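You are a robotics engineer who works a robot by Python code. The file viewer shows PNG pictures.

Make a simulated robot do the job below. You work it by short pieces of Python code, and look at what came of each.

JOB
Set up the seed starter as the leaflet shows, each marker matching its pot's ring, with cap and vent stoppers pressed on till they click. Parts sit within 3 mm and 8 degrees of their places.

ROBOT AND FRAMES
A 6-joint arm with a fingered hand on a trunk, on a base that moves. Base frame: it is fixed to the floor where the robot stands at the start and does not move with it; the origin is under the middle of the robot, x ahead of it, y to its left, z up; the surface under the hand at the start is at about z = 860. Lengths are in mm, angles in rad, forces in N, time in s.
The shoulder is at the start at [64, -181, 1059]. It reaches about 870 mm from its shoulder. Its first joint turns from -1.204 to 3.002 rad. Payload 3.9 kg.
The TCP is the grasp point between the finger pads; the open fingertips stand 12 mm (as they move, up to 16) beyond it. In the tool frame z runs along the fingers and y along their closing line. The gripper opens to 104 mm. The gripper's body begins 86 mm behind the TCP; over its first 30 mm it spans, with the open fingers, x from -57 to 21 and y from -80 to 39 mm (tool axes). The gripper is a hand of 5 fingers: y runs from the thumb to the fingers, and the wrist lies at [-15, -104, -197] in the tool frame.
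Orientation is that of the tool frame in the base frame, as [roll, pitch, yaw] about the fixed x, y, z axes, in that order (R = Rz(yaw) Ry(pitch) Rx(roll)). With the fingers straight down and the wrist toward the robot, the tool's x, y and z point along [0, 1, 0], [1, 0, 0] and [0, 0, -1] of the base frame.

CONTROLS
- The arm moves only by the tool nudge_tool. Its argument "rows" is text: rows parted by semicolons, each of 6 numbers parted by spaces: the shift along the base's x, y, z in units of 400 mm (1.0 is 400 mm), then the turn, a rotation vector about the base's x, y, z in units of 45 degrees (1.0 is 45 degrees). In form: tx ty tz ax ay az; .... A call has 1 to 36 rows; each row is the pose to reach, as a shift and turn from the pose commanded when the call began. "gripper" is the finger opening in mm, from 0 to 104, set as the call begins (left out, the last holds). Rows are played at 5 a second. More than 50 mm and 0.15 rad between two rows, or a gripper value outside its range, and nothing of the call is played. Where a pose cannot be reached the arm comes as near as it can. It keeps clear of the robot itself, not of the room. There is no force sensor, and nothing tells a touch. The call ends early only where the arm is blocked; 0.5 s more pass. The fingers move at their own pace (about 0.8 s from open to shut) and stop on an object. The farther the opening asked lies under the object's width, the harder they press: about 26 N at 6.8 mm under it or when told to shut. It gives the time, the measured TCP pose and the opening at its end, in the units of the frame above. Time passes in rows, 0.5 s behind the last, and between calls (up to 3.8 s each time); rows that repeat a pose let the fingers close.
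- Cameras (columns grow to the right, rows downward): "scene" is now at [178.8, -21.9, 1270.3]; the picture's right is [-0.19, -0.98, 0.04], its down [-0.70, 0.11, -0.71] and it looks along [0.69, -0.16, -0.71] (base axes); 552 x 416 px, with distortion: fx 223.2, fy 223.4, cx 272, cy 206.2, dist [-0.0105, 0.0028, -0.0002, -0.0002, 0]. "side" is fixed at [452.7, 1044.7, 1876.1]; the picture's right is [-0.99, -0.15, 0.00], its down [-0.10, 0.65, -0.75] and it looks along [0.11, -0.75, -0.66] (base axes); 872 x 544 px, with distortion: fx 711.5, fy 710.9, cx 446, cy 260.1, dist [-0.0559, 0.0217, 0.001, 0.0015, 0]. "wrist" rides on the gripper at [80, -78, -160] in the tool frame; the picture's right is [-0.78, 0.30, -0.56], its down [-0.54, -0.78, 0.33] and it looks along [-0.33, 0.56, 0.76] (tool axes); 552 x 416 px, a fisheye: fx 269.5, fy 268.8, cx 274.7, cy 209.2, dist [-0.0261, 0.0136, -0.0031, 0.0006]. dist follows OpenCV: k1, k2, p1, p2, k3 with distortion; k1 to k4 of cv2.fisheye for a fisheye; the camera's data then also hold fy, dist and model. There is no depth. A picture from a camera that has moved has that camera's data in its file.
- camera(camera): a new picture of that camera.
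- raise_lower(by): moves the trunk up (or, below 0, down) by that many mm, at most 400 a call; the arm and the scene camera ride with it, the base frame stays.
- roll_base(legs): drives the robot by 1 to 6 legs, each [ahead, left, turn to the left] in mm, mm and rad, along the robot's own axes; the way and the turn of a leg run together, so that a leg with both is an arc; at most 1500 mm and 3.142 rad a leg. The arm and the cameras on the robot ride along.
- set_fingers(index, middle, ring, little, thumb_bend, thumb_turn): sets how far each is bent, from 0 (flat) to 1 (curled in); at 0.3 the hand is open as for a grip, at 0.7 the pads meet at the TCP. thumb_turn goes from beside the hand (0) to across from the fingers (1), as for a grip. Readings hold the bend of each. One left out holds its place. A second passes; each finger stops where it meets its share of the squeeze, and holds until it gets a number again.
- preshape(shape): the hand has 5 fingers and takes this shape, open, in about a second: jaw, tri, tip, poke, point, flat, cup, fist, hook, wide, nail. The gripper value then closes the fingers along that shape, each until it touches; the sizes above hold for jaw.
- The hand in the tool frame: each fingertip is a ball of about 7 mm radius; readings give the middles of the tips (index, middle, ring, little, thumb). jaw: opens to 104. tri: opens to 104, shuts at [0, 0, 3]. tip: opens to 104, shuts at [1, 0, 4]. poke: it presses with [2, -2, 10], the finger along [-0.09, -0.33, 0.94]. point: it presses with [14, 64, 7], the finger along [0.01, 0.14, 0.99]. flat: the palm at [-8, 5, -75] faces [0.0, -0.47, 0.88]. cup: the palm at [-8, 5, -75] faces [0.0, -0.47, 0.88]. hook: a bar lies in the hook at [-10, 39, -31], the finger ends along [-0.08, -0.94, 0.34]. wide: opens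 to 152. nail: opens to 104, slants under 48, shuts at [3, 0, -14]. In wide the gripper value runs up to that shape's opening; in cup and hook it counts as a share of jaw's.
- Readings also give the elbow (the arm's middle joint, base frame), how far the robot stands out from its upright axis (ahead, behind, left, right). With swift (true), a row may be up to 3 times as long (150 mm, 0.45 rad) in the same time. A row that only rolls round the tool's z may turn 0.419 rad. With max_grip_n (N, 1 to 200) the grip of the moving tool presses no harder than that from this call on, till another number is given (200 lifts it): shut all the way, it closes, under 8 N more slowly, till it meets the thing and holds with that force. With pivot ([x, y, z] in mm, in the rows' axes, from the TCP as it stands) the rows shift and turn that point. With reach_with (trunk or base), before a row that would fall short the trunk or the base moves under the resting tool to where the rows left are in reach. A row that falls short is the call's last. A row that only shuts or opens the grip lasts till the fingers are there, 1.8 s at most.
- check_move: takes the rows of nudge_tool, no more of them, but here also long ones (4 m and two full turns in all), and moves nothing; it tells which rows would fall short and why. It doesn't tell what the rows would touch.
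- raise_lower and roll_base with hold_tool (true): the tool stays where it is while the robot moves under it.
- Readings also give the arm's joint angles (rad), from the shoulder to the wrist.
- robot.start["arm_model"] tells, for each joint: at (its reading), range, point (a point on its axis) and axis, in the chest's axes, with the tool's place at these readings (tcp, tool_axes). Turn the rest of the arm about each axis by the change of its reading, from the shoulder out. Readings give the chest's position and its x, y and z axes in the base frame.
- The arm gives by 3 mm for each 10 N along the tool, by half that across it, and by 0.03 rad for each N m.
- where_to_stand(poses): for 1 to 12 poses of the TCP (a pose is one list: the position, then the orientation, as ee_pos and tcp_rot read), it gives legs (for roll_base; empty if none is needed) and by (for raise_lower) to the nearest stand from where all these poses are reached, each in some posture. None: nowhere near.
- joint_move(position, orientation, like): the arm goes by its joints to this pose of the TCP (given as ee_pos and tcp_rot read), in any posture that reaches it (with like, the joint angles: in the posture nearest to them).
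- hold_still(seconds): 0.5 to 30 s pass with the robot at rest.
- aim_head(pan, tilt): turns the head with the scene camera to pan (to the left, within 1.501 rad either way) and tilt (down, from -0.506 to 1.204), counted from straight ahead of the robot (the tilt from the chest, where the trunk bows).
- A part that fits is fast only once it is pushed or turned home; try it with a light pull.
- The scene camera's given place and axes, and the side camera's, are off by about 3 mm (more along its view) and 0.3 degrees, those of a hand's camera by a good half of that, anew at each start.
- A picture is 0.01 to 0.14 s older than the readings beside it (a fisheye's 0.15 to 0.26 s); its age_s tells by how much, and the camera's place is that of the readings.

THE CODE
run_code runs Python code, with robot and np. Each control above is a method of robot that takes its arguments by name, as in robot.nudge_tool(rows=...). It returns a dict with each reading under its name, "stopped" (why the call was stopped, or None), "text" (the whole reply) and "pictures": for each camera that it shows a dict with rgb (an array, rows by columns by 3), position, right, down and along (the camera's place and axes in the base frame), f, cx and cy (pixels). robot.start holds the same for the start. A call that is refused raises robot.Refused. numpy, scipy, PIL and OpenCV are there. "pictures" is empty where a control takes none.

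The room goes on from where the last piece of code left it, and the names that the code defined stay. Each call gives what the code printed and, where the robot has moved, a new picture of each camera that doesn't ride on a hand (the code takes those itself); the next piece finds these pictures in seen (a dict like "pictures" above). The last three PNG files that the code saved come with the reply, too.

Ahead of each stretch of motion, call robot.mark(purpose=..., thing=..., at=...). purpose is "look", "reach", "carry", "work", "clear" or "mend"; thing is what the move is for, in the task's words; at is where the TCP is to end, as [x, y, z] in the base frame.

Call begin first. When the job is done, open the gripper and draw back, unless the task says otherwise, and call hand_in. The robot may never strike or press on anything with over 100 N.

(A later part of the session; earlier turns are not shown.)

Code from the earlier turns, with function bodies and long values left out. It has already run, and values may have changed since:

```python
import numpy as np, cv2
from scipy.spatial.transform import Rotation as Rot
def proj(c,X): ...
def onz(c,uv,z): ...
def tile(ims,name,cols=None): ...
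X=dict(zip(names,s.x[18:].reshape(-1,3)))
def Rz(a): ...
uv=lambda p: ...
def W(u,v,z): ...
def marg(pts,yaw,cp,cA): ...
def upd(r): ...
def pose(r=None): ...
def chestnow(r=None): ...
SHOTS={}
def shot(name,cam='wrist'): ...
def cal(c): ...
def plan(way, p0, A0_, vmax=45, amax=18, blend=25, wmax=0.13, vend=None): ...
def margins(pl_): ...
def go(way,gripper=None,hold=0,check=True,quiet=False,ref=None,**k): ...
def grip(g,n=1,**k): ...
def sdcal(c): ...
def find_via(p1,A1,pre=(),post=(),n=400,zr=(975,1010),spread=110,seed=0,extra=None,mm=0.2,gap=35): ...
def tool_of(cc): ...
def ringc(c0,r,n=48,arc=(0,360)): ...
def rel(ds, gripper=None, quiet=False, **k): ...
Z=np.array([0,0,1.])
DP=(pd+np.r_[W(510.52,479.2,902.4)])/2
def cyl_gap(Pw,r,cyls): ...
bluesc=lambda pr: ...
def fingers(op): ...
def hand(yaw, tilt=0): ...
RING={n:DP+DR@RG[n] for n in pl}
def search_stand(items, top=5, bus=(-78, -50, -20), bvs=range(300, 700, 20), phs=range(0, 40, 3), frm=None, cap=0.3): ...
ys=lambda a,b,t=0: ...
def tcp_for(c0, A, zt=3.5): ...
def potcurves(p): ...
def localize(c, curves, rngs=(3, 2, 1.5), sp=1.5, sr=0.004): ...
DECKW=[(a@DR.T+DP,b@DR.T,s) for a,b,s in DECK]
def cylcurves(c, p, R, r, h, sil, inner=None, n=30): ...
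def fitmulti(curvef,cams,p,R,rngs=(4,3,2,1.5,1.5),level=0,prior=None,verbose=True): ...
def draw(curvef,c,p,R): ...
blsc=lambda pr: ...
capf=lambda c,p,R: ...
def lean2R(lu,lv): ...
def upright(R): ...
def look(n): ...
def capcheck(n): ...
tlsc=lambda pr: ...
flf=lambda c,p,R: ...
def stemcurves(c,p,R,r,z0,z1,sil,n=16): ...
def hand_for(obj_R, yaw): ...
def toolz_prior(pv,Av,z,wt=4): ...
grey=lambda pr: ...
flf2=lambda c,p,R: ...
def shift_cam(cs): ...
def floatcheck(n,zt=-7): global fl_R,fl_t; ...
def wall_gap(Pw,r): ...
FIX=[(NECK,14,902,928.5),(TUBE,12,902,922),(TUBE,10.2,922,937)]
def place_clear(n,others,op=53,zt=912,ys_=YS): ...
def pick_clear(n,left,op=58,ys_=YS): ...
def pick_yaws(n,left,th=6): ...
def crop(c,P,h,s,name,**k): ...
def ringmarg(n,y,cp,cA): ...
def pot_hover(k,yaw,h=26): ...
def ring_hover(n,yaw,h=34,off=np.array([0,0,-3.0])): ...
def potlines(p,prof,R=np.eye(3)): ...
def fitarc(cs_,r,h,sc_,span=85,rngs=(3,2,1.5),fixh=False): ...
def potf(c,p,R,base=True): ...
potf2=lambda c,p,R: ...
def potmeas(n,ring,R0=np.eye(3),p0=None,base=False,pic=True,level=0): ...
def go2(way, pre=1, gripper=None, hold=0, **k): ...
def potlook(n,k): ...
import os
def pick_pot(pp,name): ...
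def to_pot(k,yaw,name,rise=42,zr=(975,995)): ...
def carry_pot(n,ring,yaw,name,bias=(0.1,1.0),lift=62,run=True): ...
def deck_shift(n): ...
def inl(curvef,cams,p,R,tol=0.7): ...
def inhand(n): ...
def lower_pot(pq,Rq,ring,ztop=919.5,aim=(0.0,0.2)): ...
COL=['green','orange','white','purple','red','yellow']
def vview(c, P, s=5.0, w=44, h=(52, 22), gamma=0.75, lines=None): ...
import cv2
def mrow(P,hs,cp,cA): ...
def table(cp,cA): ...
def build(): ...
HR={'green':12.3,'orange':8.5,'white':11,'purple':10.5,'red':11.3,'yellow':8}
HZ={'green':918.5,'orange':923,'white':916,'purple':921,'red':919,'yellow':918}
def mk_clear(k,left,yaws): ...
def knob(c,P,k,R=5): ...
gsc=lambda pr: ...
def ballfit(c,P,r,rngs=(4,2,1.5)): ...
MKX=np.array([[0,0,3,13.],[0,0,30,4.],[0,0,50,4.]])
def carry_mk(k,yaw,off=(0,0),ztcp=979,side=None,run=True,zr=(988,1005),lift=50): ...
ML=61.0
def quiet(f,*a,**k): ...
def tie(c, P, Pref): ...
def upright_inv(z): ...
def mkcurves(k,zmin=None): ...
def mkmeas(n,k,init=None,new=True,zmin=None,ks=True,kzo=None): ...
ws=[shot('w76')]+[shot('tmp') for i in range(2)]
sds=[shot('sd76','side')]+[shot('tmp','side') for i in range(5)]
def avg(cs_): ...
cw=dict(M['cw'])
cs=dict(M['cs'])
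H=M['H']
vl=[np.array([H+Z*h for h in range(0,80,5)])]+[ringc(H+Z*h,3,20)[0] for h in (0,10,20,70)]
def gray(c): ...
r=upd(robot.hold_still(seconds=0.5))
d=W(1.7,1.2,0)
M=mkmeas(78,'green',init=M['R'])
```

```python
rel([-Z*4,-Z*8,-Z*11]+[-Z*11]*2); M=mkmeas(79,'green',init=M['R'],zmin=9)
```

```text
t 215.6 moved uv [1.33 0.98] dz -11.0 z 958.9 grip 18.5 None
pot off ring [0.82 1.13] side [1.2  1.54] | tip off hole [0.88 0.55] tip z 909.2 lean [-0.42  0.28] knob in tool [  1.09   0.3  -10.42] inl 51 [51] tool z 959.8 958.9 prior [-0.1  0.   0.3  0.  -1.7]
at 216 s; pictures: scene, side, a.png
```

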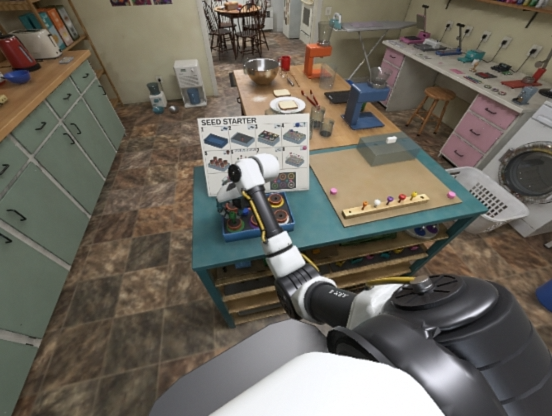

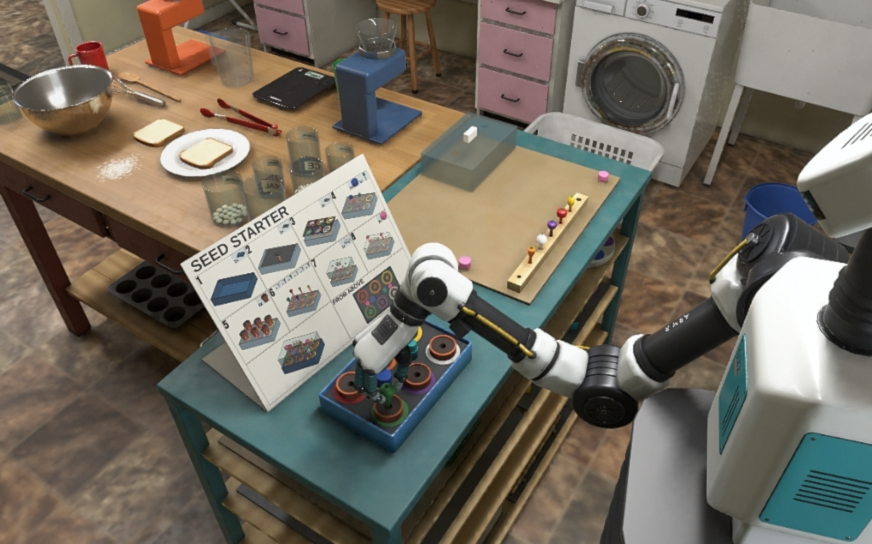

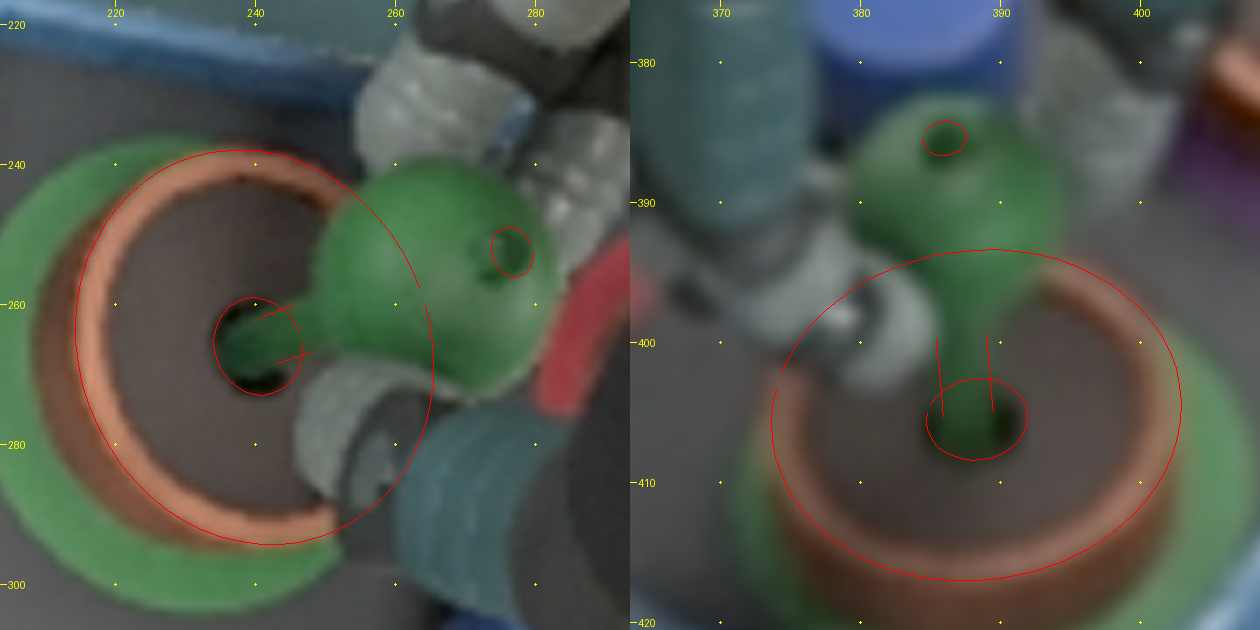

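```python
d=W(-0.6,-0.4,0); rel([d-Z*6,d-Z*13]); r=grip(36,n=2)
def mkseat(n,k,z0=950,new=True):
    if new: w,sd=look(n)
    else: w,sd=SHOTS['w%d'%n],sdcal(SHOTS['sd%d'%n])
    cw=quiet(localize,cal(w),DECKW); cs=shift_cam(sd); P0=np.r_[RING[k][:2],918.3]
    cw,H=tie(cw,P0,None); cs,_=tie(cs,P0,H); vl=[np.array([H+Z*h for h in range(0,50,5)])]+[ringc(np.r_[H[:2],z],2.5,20)[0] for z in (940,950,960)]
    tile([crop(cw,H+Z*22,45,7,'t.png',grid=20,gamma=.7,lines=vl),crop(cs,H+Z*20,22.5,14,'t.png',grid=10,gamma=.7,lines=vl)],'a.png',cols=2); os.remove('t.png'); return cw,cs,H
cw,cs,H=mkseat(80,'green')
```

```text
t 216.4 moved uv [-0.34  0.29] dz -13.4 z 945.5 grip 18.3 None
t 217.9 grip 37.2 tcp [653.3, 337.4, 945.7] tips [[7.9, 24.8, 3.8], [-8.0, 25.3, 4.4], [-25.8, -5.3, -56.0], [-36.8, -7.5, -62.3], [0.4, -25.8, 3.0]] None
at 218 s; pictures: scene, side, a.png
```

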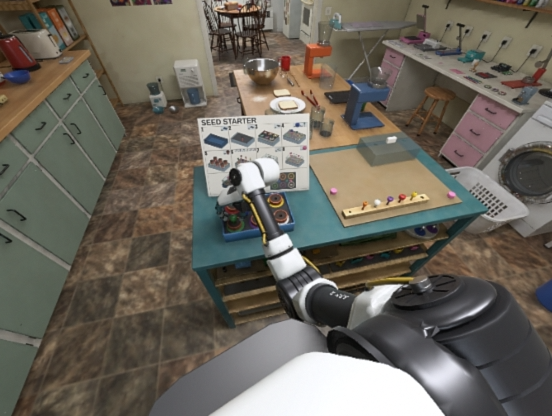

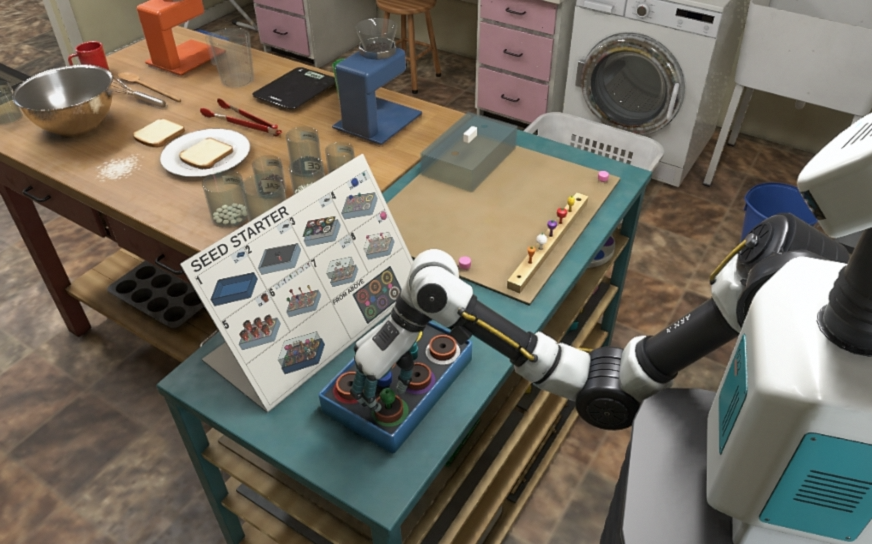

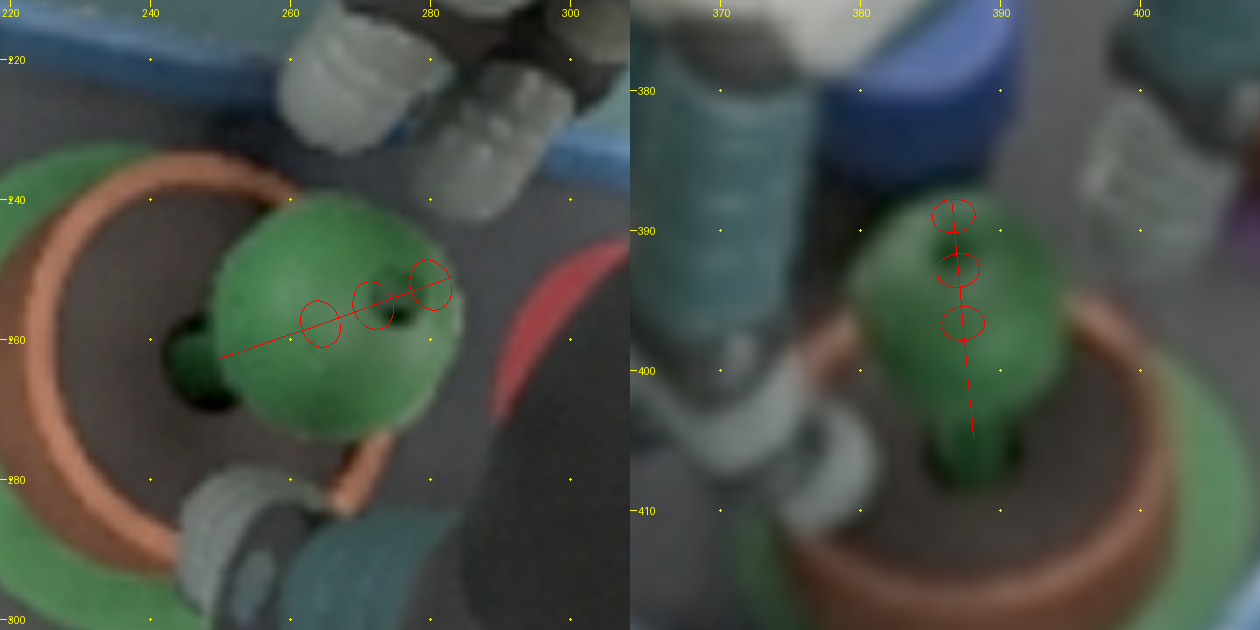

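```python
cp,cA=chestnow(); y5=list(range(-70,71,5)); print(' '*7,' '.join('%5d'%y for y in y5))
for k in COL[1:]:
    for hs in ((0,30),(45,)): print(k.ljust(7),' '.join('%5.2f'%marg([np.r_[X[k][:2],922+h] for h in hs],y,cp,cA)[1].min() for y in y5))
def to_mk(k,yaw,run=True,rise=30,side=None,zr=(962,985)):
    p0,A0_=pose(); A1=hand(yaw); p1=np.r_[X[k][:2],949.0]
    pa=p1+Z*10+(W(side[0],side[1],0) if side is not None else 0)
    way=find_via(pa,A1,pre=[(p0+Z*rise,A0_)],post=[(p1,A1)],zr=zr,n=800,spread=140)
    pl_=plan(way,p0,A0_,blend=15); print(np.round(margins(pl_),2)); print(np.round([np.r_[uv(p),p[2]] for p,A in pl_]).T)
    if run:
        robot.mark(purpose='reach',thing=k+' marker',at=list(map(float,np.r_[p1[:2],HZ[k]+2.5]))); go(way,hold=3,blend=15,gripper=2*HR[k]+13 if 2*HR[k]+13>40 else None)
    return way
way=to_mk('red',-2,run=False)
```

```text
-70   -65   -60   -55   -50   -45   -40   -35   -30   -25   -20   -15   -10    -5     0     5    10    15    20    25    30    35    40    45    50    55    60    65    70
orange   0.32  0.38  0.30  0.22  0.12 -1.00 -1.00 -1.00 -1.00 -1.00 -1.00 -1.00 -1.00 -1.00 -1.00 -1.00 -1.00 -1.00 -1.00 -1.00 -1.00  0.13  0.27  0.39  0.49  0.52  0.45  0.36  0.26
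orange   0.31  0.31  0.23  0.12 -1.00 -1.00 -1.00 -1.00 -1.00 -1.00 -1.00 -1.00 -1.00 -1.00 -1.00 -1.00 -1.00 -1.00 -1.00 -1.00 -1.00 -1.00  0.13  0.29  0.40  0.51  0.57  0.50  0.41
white    0.37  0.29  0.19  0.06 -1.00 -1.00 -1.00 -1.00 -1.00 -1.00 -1.00 -1.00 -1.00 -1.00 -1.00 -1.00 -1.00 -1.00 -1.00  0.14  0.29  0.41  0.42  0.33  0.21  0.04 -1.00 -1.00 -1.00
white    0.29  0.19  0.04 -1.00 -1.00 -1.00 -1.00 -1.00 -1.00 -1.00 -1.00 -1.00 -1.00 -1.00 -1.00 -1.00 -1.00 -1.00 -1.00 -1.00  0.14  0.30  0.43  0.47  0.38  0.28  0.15 -0.09 -1.00
purple   0.37  0.28  0.18  0.04 -1.00 -1.00 -1.00 -1.00 -1.00 -1.00 -1.00 -1.00 -1.00 -1.00 -1.00 -1.00  0.16  0.29  0.39  0.29  0.16 -0.11 -1.00 -1.00 -1.00 -1.00 -1.00 -1.00 -1.00
purple   0.28  0.17 -0.03 -1.00 -1.00 -1.00 -1.00 -1.00 -1.00 -1.00 -1.00 -1.00 -1.00 -1.00 -1.00 -1.00 -1.00  0.14  0.30  0.42  0.34  0.22  0.05 -1.00 -1.00 -1.00 -1.00 -1.00 -1.00
red      0.46  0.38  0.31  0.23  0.16  0.07 -0.03 -1.00 -1.00 -1.00  0.04  0.14  0.23  0.32  0.32  0.21  0.04 -1.00 -1.00 -1.00 -1.00 -1.00 -1.00 -1.00 -1.00 -1.00 -1.00 -1.00 -1.00
red      0.37  0.28  0.19  0.06 -1.00 -1.00 -1.00 -1.00 -1.00 -1.00 -1.00 -1.00 -0.00  0.17  0.29  0.38  0.28  0.14 -1.00 -1.00 -1.00 -1.00 -1.00 -1.00 -1.00 -1.00 -1.00 -1.00 -1.00
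yellow   0.40  0.42  0.43  0.44  0.43  0.41  0.38  0.35  0.29  0.23  0.13 -0.05 -1.00 -1.00 -1.00 -1.00 -1.00 -1.00 -1.00 -1.00 -1.00 -1.00 -1.00 -1.00 -1.00 -1.00 -1.00 -1.00 -1.00
yellow   0.53  0.50  0.45  0.40  0.36  0.34  0.33  0.34  0.36  0.39  0.33  0.24  0.12 -1.00 -1.00 -1.00 -1.00 -1.00 -1.00 -1.00 -1.00 -1.00 -1.00 -1.00 -1.00 -1.00 -1.00 -1.00 -1.00
via [489.05 137.67] 980 yaw 39 min margin 0.18 leaf gap 127
[0.19 0.24 0.31 0.39 0.48 0.58 0.67 0.6  0.54 0.5  0.5  0.4  0.29 0.21 0.18 0.24 0.33 0.4 ]
[[474. 475. 476. 478. 480. 481. 483. 484. 486. 487. 489. 482. 474. 465. 457. 448. 443. 442.]
 [562. 549. 504. 459. 414. 369. 325. 280. 235. 190. 145. 107.  69.  32.  -6. -43. -67. -71.]
 [958. 976. 976. 977. 977. 978. 978. 979. 979. 980. 980. 977. 973. 969. 966. 962. 957. 949.]]
at 218 s; pictures: none, as the robot has not moved
```

```python
robot.mark(purpose='reach',thing='red marker',at=list(map(float,np.r_[X['red'][:2],922]))); go(way,hold=3,blend=15)
def mklook(n,k):
    w,sd=look(n); cw=cal(w); p,A=pose(); kn=knob(cw,np.r_[X[k+'_t'][:2],930],k,R=7); K=onz(cw,kn,930); kn=knob(cw,K,k,R=5); K=onz(cw,kn,930)
    print('knob',uv(K),'prior',uv(X[k+'_t']),'in tool',A.T@(K-p))
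    L=[ringc(K,2.8,20)[0],ringc(np.r_[K[:2],HZ[k]],HR[k],40)[0],ringc(np.r_[K[:2],888],4.2,20)[0]]
    tile([crop(cw,K-Z*12,45,7,'t.png',grid=20,gamma=.8,lines=L),crop(sd,DP,78.75,4,'t.png',grid=50)],'a.png',cols=2); os.remove('t.png'); return K
K=mklook(81,'red')
```

```text
t 222.4 rows 21 tcp [ 380.9 -235.9  948.3] err [-0.12 -1.21 -0.7 ] rot err mrad [1.98 1.95 2.81] grip 37.2 stopped None
knob [441.33 -69.96] prior [441.88 -71.42] in tool [ 2.17 -0.88 18.3 ]
at 222 s; pictures: scene, side, a.png
```

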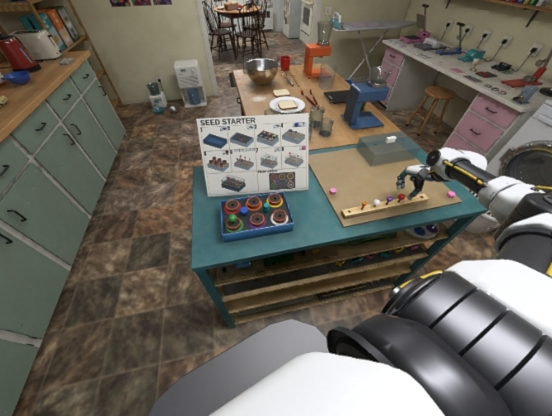

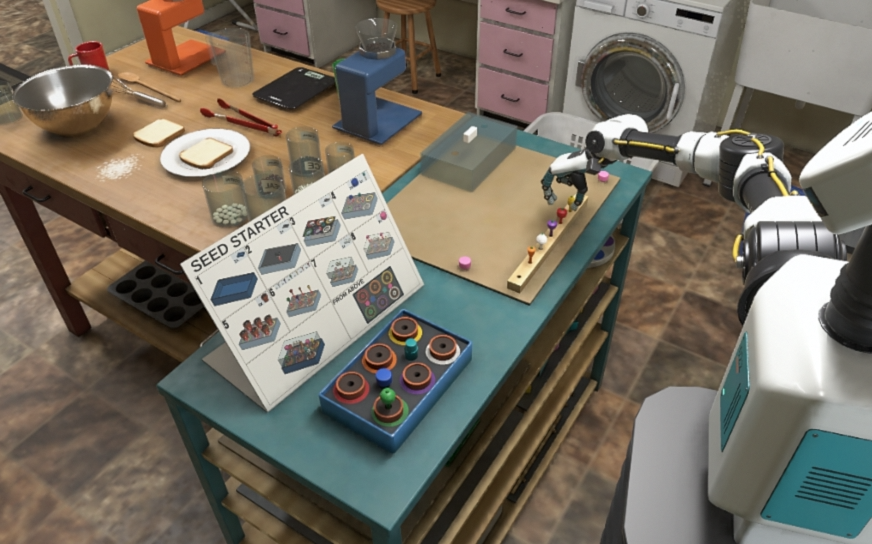

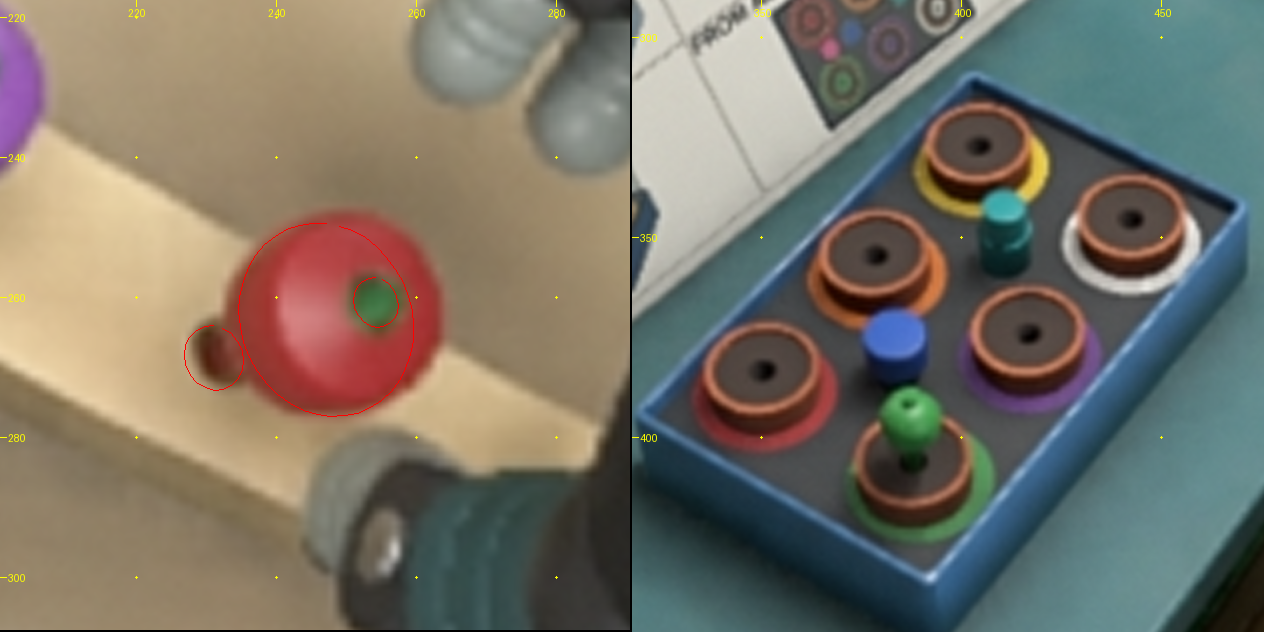

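```python
def pick_mk(K,k,dz=0):
    p,A=pose(); tgt=tcp_for(np.r_[K[:2],HZ[k]-0.5+dz],A); go([(tgt+Z*14,A),(tgt,A)],amax=12,blend=6)
    r=grip(4,max_grip_n=8); return r
def carry_mk(k,yaw,off=(1.5,0.3),ztcp=None,dyaw=0,side=None,run=True,zr=(985,1005),lift=46):
    p0,A0_=pose(); A1=hand(yaw); ztcp=ztcp or (p0[2]+53.5); p1=np.r_[RING[k][:2],ztcp]+W(off[0],off[1],0); Al=Rz(np.radians(dyaw))@A0_
    pre=[(p0+Z*lift,Al)]+([] if side is None else [(p0+Z*(lift+14)+W(side[0],side[1],0),Rz(np.radians(dyaw))@Al)])
    way=find_via(p1+Z*18,A1,pre=pre,post=[(p1,A1)],zr=zr,extra=MKX,n=800,spread=140)
    pl_=plan(way,p0,A0_,blend=12,amax=16); m=margins(pl_); print(np.round(m,2)); print(np.round([np.r_[uv(p),p[2]] for p,A in pl_]).T)
    # clearance of the stem from everything that stands
    cy=[(X[j],HR[j],880,932) for j in LEFT if j!=k]+[(RING[j],HR[j],918,956) for j in COL if j not in LEFT]+[(RING[j],24.4,902,918.5) for j in COL if j!=k]+FIX+[(X['pinkA'],13,870,889)]
    Pd=np.concatenate([np.linspace(a[0],b[0],8) for a,b in zip(pl_[:-1],pl_[1:])]); g=min(cyl_gap(Pd-Z*h,np.full(len(Pd),3.),cy).min() for h in (52,40,25)); print('stem gap',round(g,1))
    if run:
        assert m.min()>0.1 and g>7
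        robot.mark(purpose='carry',thing=k+' marker into the pot in the '+k+' ring',at=list(map(float,np.r_[p1[:2],945]))); go(way,hold=3,blend=12,amax=16)
    return way
LEFT=['orange','white','purple','red','yellow']; HZ['red']=920
r=pick_mk(K,'red'); assert 13<r['grip_width']<24
way=carry_mk('red',58,dyaw=6,side=(45,35))
M=mkmeas(82,'red')
```

```text
t 224.2 rows 3 tcp [ 381.  -232.5  924.3] err [-0.12  1.43  1.3 ] rot err mrad [-3.64  1.66 -6.  ] grip 37.2 stopped None
t 225.5 grip 18.8 tcp [380.9, -232.4, 924.0] tips [[9.3, 12.8, 3.3], [-8.0, 14.9, 3.4], [-25.2, -6.9, -58.4], [-35.9, -9.2, -64.6], [0.7, -18.2, 1.9]] None
via [535.29 378.9 ] 992 yaw 63 min margin 0.3 leaf gap 103
[0.43 0.33 0.43 0.46 0.48 0.47 0.5  0.57 0.65 0.68 0.58 0.49 0.4  0.36 0.34 0.32 0.33 0.31 0.3 ]
[[441. 441. 466. 488. 493. 498. 503. 508. 514. 519. 524. 529. 534. 539. 544. 549. 554. 556. 557.]
 [-69. -69. -50. -17.  26.  69. 112. 155. 198. 241. 283. 326. 369. 412. 455. 498. 539. 558. 558.]
 [935. 961. 978. 984. 985. 986. 987. 988. 989. 990. 990. 991. 992. 993. 994. 994. 995. 988. 978.]]
stem gap 18.9
t 231.1 rows 22 tcp [729.7 303.8 975.9] err [ 1.93  1.13 -1.6 ] rot err mrad [ 4.3  -2.56  7.61] grip 17.1 stopped None
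code147:8: RuntimeWarning: invalid value encountered in divide
  wgt=np.clip(sc,0,None)*m; u_=u_+np.array([(wgt*xx_).sum(),(wgt*yy_).sum()])/wgt.sum()
pot off ring [ 0.55 -1.28] side [ 1.2  -1.72] | tip off hole [3.88 7.19] tip z 923.0 lean [-2.27 -9.5 ] knob in tool [-4.65 -4.96 -6.32] inl 92 [91, 92, 92, 92] tool z 976.8 975.9 prior [-0.1  8.6 -0.5]
at 231 s; pictures: scene, side, a.png
```

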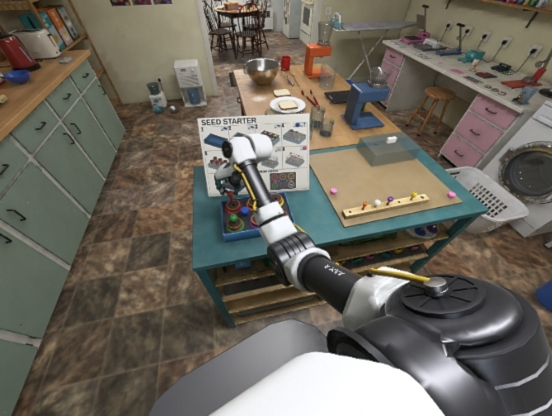

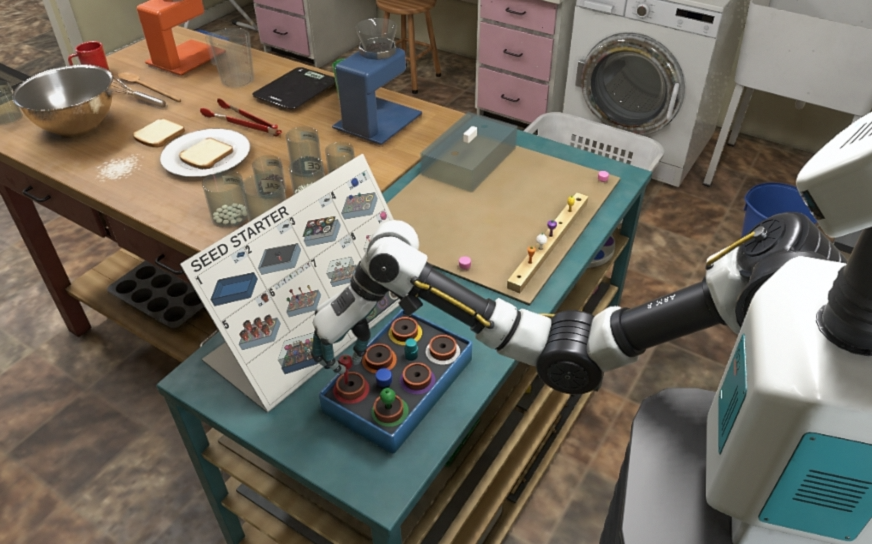

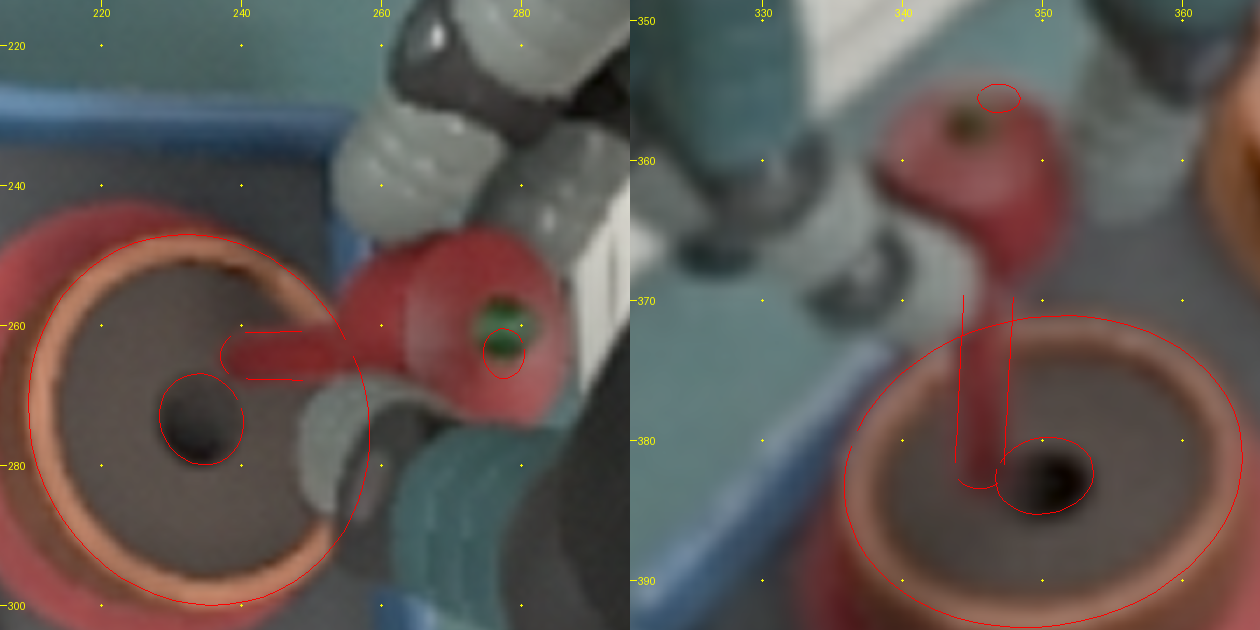

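```python
def knob(c,P,k,R=5):
    u_=proj(c,np.array([P]))[0]; s=4; side=c['model']!='fisheye'
    for it in range(4):
        yy_,xx_=np.mgrid[-int(R*s):int(R*s)+1,-int(R*s):int(R*s)+1]/s; m=np.hypot(xx_,yy_)<=R
        im=cv2.remap(c['rgb'].astype(np.float32),(xx_+u_[0]).astype(np.float32),(yy_+u_[1]).astype(np.float32),cv2.INTER_LINEAR)
        if k=='green': sc=-im[...,1]; sc=sc-np.percentile(sc[m],55)
        elif side: sc=-(im[...,2] if k=='purple' else im[...,0]); sc=sc-np.percentile(sc[m],55)
        else: sc=(im[...,1]-np.maximum(im[...,0],im[...,2]))/(im.sum(2)+30); sc=np.clip(sc-0.01,0,0.06)
        wgt=np.clip(sc,0,None)*m; u_=u_+np.array([(wgt*xx_).sum(),(wgt*yy_).sum()])/wgt.sum()
    return u_
def mkmeas(n,k,init=None,new=True,zmin=None,ks=True,kin=None,kpx=None):
    if new: w,sd=look(n)
    else: w,sd=SHOTS['w%d'%n],sdcal(SHOTS['sd%d'%n])
    cw=quiet(localize,cal(w),DECKW); cs=shift_cam(sd); P0=np.r_[RING[k][:2],918.3]
    cw,Pw_=tie(cw,P0,None); cs,Ps_=tie(cs,P0,Pw_); pv,Av=tool_of(cw); f=mkcurves(k,zmin); zr_=w['state']['ee_pos'][2]
    ko=np.array([0,0,3.5-(930-HZ[k])]) if kin is None else kin
    K0=pv+Av@ko; kn=knob(cw,K0,k,R=9 if (k!='green' and kin is None) else 5); kn=knob(cw,onz(cw,kn,K0[2]),k,R=5)
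    zk=(zr_+pv[2])/2+(Av@ko)[2]; ray=onz(cw,kn,zk); ksd=(knob(cs,ray,k,R=2.5) if kpx is None else np.array(kpx)) if ks else None
    def pri1(p,R):
        K=p+R[:,2]*ML; return np.r_[(proj(cw,K[None])[0]-kn),(K[2]-zk)*0.15,(proj(cs,K[None])[0]-ksd)*.8 if ks else []]
    pri=lambda p,R:np.tile(pri1(p,R),25)*0.6
    out=[]; G=[-9,-6,-3,0,3,6,9] if init is None else [0]
    for du in G:
        for dv in G:
            if init is None: t=ray+W(du,dv,0); t[2]=ray[2]-np.sqrt(ML**2-du*du-dv*dv); R0=upright_inv(ray-t)
            else: R0=init; t=ray-R0[:,2]*ML
            try: p_,R_=fitmulti(f,[cw,cs],t,R0,rngs=(2.5,1.5,1.2),prior=pri,verbose=False); out.append((inl(f,[cw,cs],p_,R_,0.6)-5*np.abs(pri1(p_,R_)).sum(),p_,R_))
            except Exception as e: pass
    q,T,R=max(out,key=lambda o:o[0]); K=T+R[:,2]*ML
    print('pot off ring',uv(Pw_-P0),'side',uv(Ps_-P0),'| tip off hole',uv(T-Pw_),'tip z',round(T[2],1),'lean',np.degrees(uv(R[:,2])),'knob in tool',Av.T@(K-pv),'score',np.round(sorted([o[0] for o in out])[-3:]),'tool z',round(pv[2],1),zr_,'prior',np.round(pri1(T,R),1))
    L=lambda c:draw(f,c,T,R)+[ringc(Pw_,24.3,60)[0],ringc(Pw_-Z*1.2,6,30)[0],ringc([0,0,0],2.5,20)[0]@R.T+K]
    tile([crop(cw,T+Z*22,45,7,'t.png',grid=20,gamma=.7,lines=L(cw)),crop(cs,T+Z*26,22.5,14,'t.png',grid=10,gamma=.7,lines=L(cs))],'a.png',cols=2); os.remove('t.png')
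    return dict(T=T,R=R,H=Pw_,pv=pv,Av=Av,cw=cw,cs=cs,kin=Av.T@(K-pv))
ML=60.0
M=mkmeas(82,'red',new=False)
```

```text
pot off ring [ 0.55 -1.28] side [ 1.2  -1.72] | tip off hole [4.09 6.83] tip z 922.0 lean [-1.02 -6.74] knob in tool [-4.59 -1.85 -4.81] score [77. 77. 77.] tool z 976.8 975.9 prior [-0.  -0.1 -0.2  0.5 -0.5]
at 231 s; pictures: a.png
```

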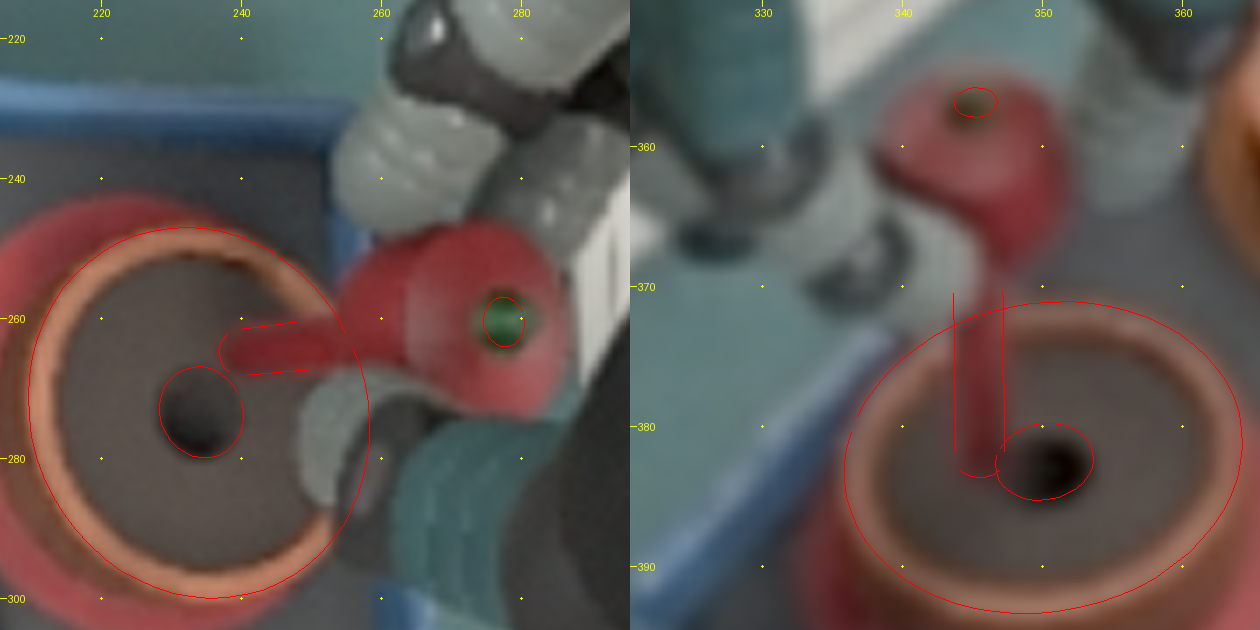

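```python
def align_mk(M,ztip=920.3,lean_min=2.0,hold=3,extra=None):
    R=M['R']; ang=np.degrees(np.arccos(R[2,2])); dR=upright(R)@R.T if ang>lean_min else np.eye(3)
    goal=np.r_[M['H'][:2],ztip]; sh=goal+dR@(M['pv']-M['T'])-M['pv']; rv=Rot.from_matrix(dR).as_rotvec()
    n=int(max(2,np.ceil(np.linalg.norm(rv)/0.08),np.ceil(np.linalg.norm(sh)/7)))
    rows=[np.r_[sh[:2]*min(1,f*1.0),sh[2]*f,rv*f] for f in np.arange(1,n+1)/n]; rel(rows+[rows[-1]]*hold); return dR@R
R1=align_mk(M); M=mkmeas(83,'red',init=R1,kin=M['kin'])
```

```text
t 232.4 moved uv [-3.89 -1.07] dz -1.0 z 974.9 grip 16.8 None
pot off ring [ 0.48 -1.32] side [ 1.13 -1.66] | tip off hole [ 0.42 -1.09] tip z 919.8 lean [ 1.34 -0.46] knob in tool [-6.47 -1.14 -3.28] score [76.] tool z 976.1 974.9 prior [ 0.  -0.1 -0.1  0.4 -0.4]
at 232 s; pictures: scene, side, a.png
```

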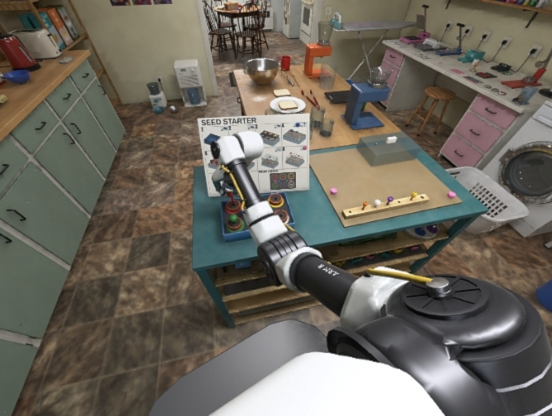

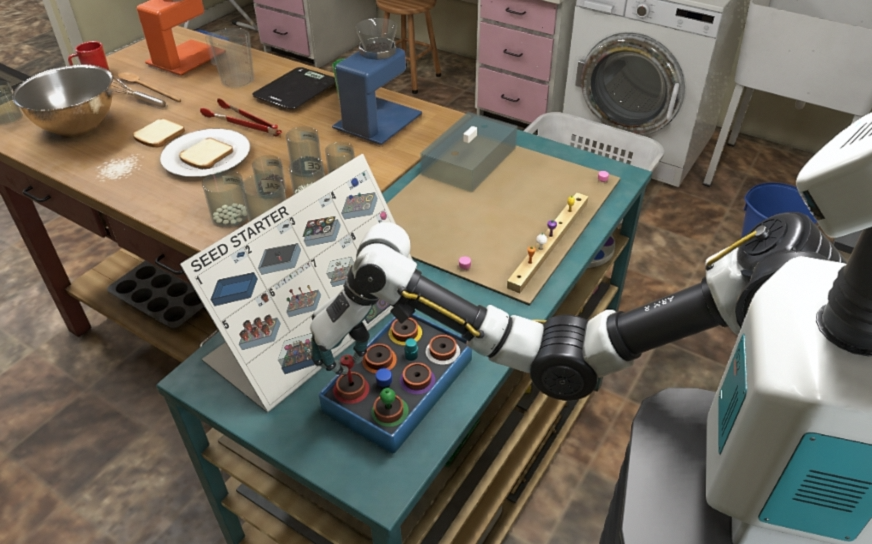

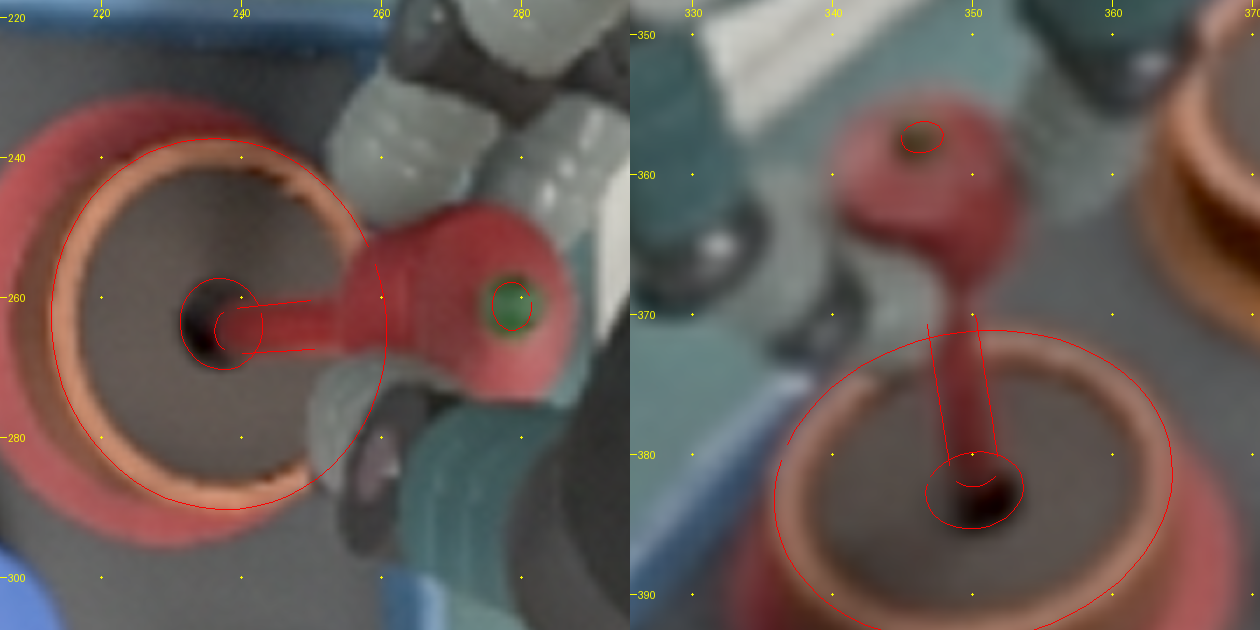

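```python
def enter_mk(M,ztip=910.5):
    o=M['H']-M['T']; d=np.r_[o[:2],0]; h=M['T'][2]-ztip
    return rel([d-Z*0.5,d-Z*h*.45,d-Z*h]+[d-Z*h]*2)
enter_mk(M); M=mkmeas(84,'red',init=M['R'],kin=M['kin'],zmin=8)
```

```text
t 233.6 moved uv [-0.34  0.29] dz -9.4 z 965.5 grip 16.8 None
pot off ring [ 0.44 -1.27] side [ 1.04 -1.67] | tip off hole [-1.76  0.47] tip z 909.2 lean [ 4.21 -0.58] knob in tool [-6.75 -0.87 -2.61] score [45.] tool z 966.0 965.5 prior [-0.1 -0.  -0.1 -0.1 -0.3]
at 234 s; pictures: scene, side, a.png
```

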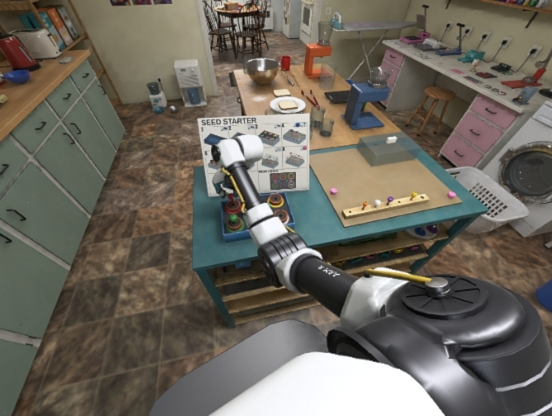

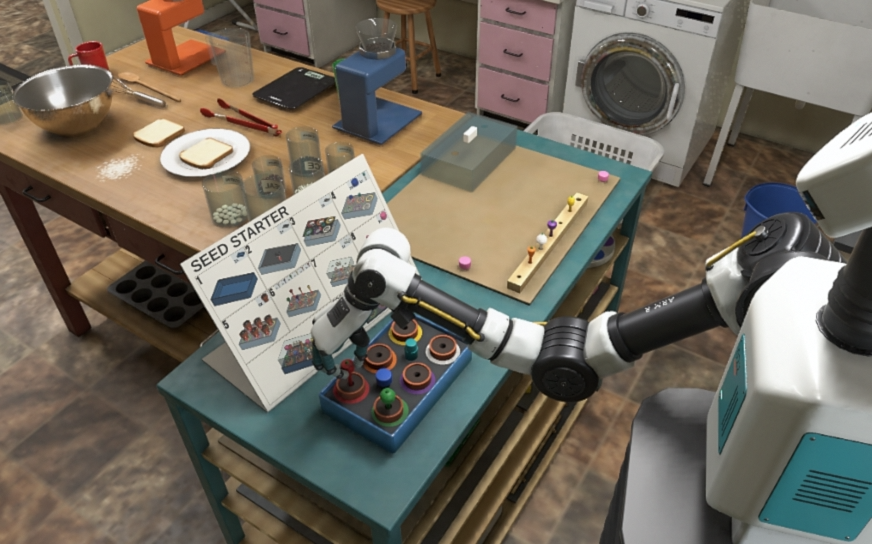

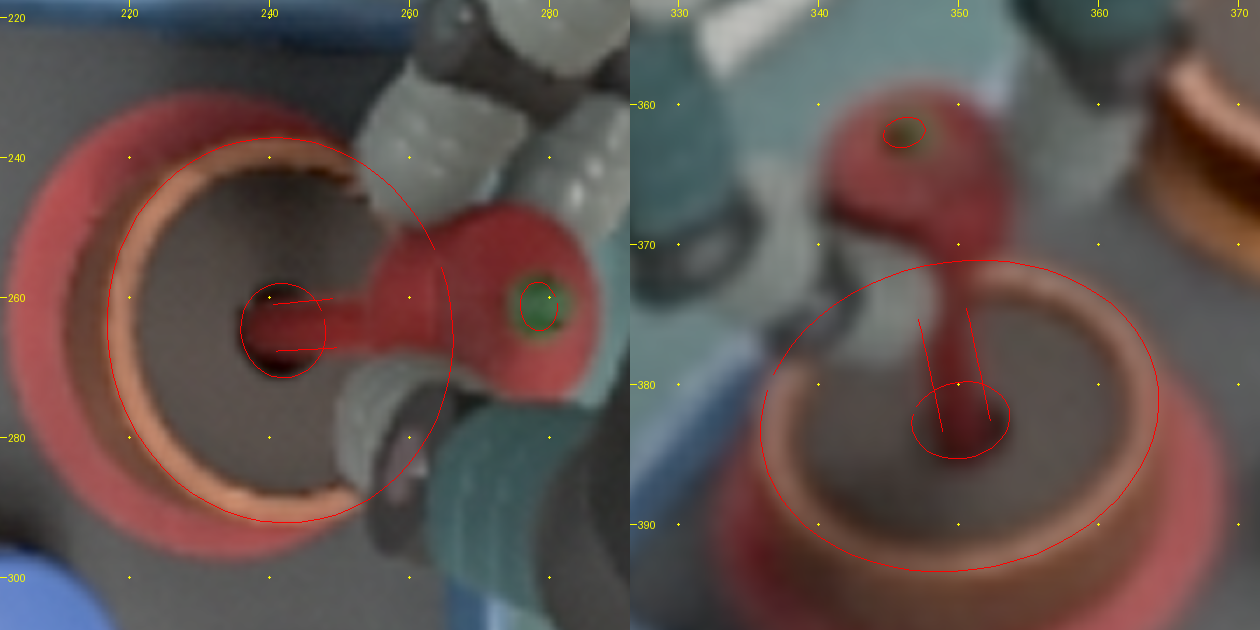

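```python
def seat_mk(M,zk=955.0):
    K=M['T']+M['R'][:,2]*ML; d=np.r_[(M['H']-K)[:2],0]*0.75; h=K[2]-zk
    return rel([d*.5-Z*h*.45,d-Z*h])
def to_mk(k,yaw,run=True,rise=32,side=None,zr=(962,985),op=None):
    p0,A0_=pose(); A1=hand(yaw); p1=np.r_[X[k][:2],949.0]
    pa=p1+Z*10+(W(side[0],side[1],0) if side is not None else 0)
    way=find_via(pa,A1,pre=[(p0+Z*rise,A0_)],post=[(p1,A1)],zr=zr,n=800,spread=140)
    pl_=plan(way,p0,A0_,blend=15); m=margins(pl_); print(np.round(m,2)); print(np.round([np.r_[uv(p),p[2]] for p,A in pl_]).T)
    if run:
        assert m.min()>0.1
        robot.mark(purpose='reach',thing=k+' marker',at=list(map(float,np.r_[p1[:2],HZ[k]+3]))); go2(way,hold=3,blend=15,gripper=op or 37,pre=2)
    return way
seat_mk(M); LEFT.remove('red')
way=to_mk('purple',20); K=mklook(85,'purple')
```

```text
t 234.4 moved uv [-3.72  0.62] dz -13.6 z 951.9 grip 16.8 None
via [494.47 258.27] 971 yaw 52 min margin 0.22 leaf gap 106
[0.26 0.26 0.26 0.27 0.31 0.37 0.44 0.53 0.62 0.6  0.48 0.36 0.26 0.22 0.26 0.36 0.43]
[[550. 548. 541. 533. 525. 518. 510. 502. 495. 487. 479. 471. 463. 456. 448. 443. 442.]
 [560. 551. 510. 468. 427. 385. 343. 302. 260. 219. 177. 136.  94.  53.  11. -14. -19.]
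 [964. 983. 982. 980. 978. 976. 975. 973. 971. 969. 967. 966. 964. 962. 960. 956. 949.]]
t 240.6 rows 22 tcp [ 402.5 -188.7  949. ] err [ 1.39 -2.07  0.  ] rot err mrad [ 2.97 -0.73 -3.16] grip 37.8 stopped None
knob [442.07 -17.36] prior [441.9  -19.17] in tool [ 3.39 -0.9  19.01]
at 241 s; pictures: scene, side, a.png
```

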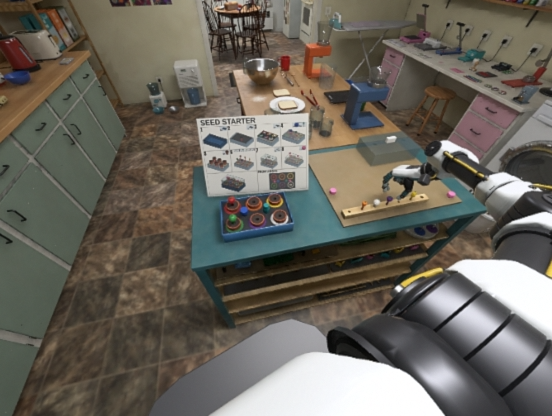

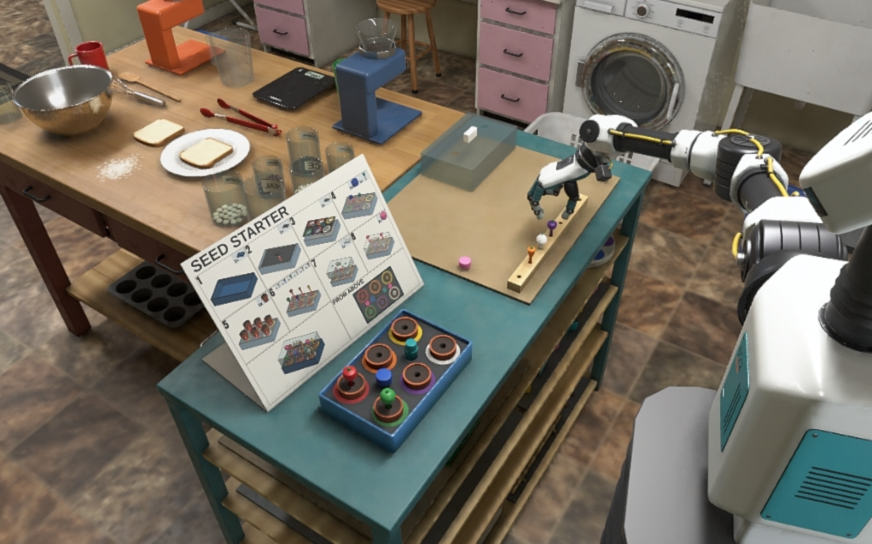

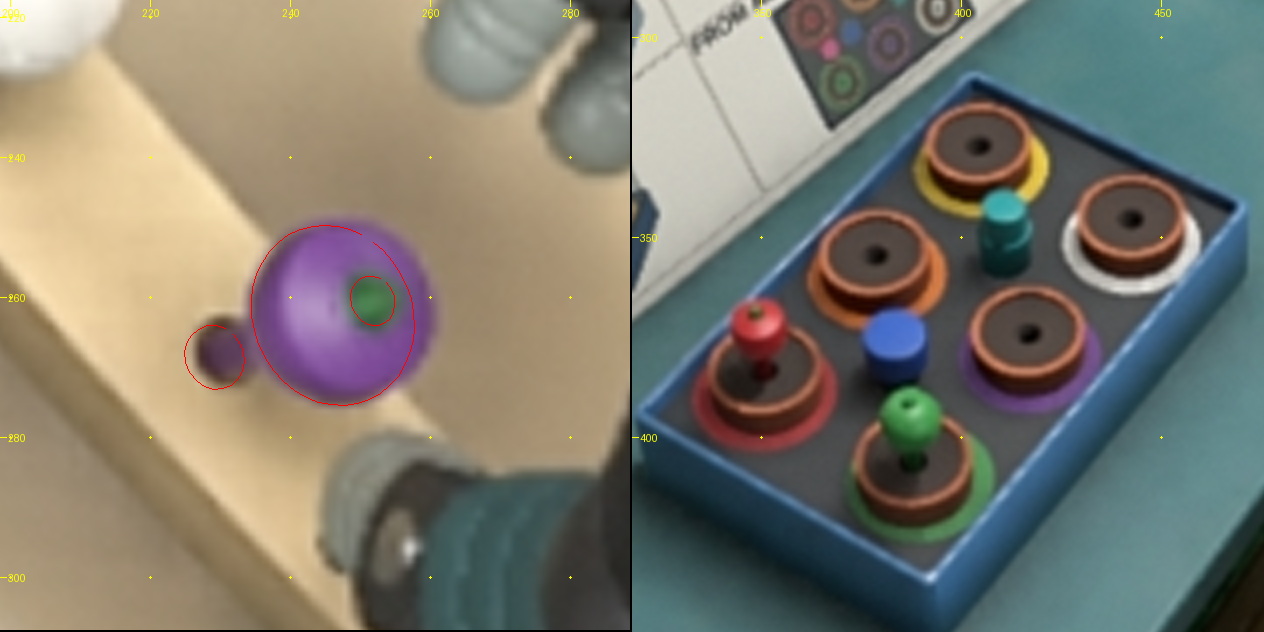

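```python
def knob_at(n,K,z=928.7):
    cw=cal('w%d'%n); return onz(cw,proj(cw,K[None])[0],z)
def pick_mk(K,k,dz=0,f=7):
    p,A=pose(); tgt=tcp_for(np.r_[K[:2],HZ[k]-0.5+dz],A); go([(tgt+Z*14,A),(tgt,A)],amax=12,blend=6)
    r=grip(4,max_grip_n=f); return r
HZ['purple']=922; K=knob_at(85,K); print(uv(K))
r=pick_mk(K,'purple'); assert 11<r['grip_width']<23
way=carry_mk('purple',52,off=(1.5,-0.5),dyaw=6,side=(40,35),ztcp=pose()[0][2]+56)
M=mkmeas(86,'purple')
```

```text
[442.79 -17.69]
t 241.6 rows 3 tcp [ 400.9 -185.6  925. ] err [-1.7   0.51  0.  ] rot err mrad [2.1  2.09 0.01] grip 37.8 stopped None
t 243.4 grip 13.8 tcp [401.8, -183.2, 924.6] tips [[9.3, 11.3, 3.8], [-8.0, 12.6, 4.2], [-25.5, -6.6, -60.8], [-36.0, -7.2, -66.1], [0.8, -17.8, 3.2]] None
via [476.12 216.11] 990 yaw 36 min margin 0.26 leaf gap 142
[0.47 0.4  0.45 0.54 0.39 0.29 0.25 0.29 0.37 0.46 0.55 0.56 0.46 0.36 0.34 0.36]
[[441. 441. 464. 481. 480. 479. 477. 476. 475. 474. 473. 472. 471. 470. 470. 470.]
 [-15. -15.   4.  38.  81. 124. 166. 209. 251. 294. 336. 379. 422. 462. 480. 481.]
 [935. 961. 979. 985. 986. 987. 989. 990. 991. 993. 994. 995. 997. 998. 991. 981.]]
stem gap 18.3
t 248.1 rows 19 tcp [619.9 261.5 981.8] err [ 1.73 -2.87  1.2 ] rot err mrad [ 2.53 -0.4   1.33] grip 12.2 stopped None
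pot off ring [ 0.76 -1.15] side [ 1.29 -1.27] | tip off hole [2.95 1.13] tip z 928.0 lean [-3.01 -3.19] knob in tool [-0.62 -3.45 -5.11] score [78. 78. 79.] tool z 982.8 981.8 prior [-0.  -0.1  0.2  0.2 -0.3]
at 248 s; pictures: scene, side, a.png
```

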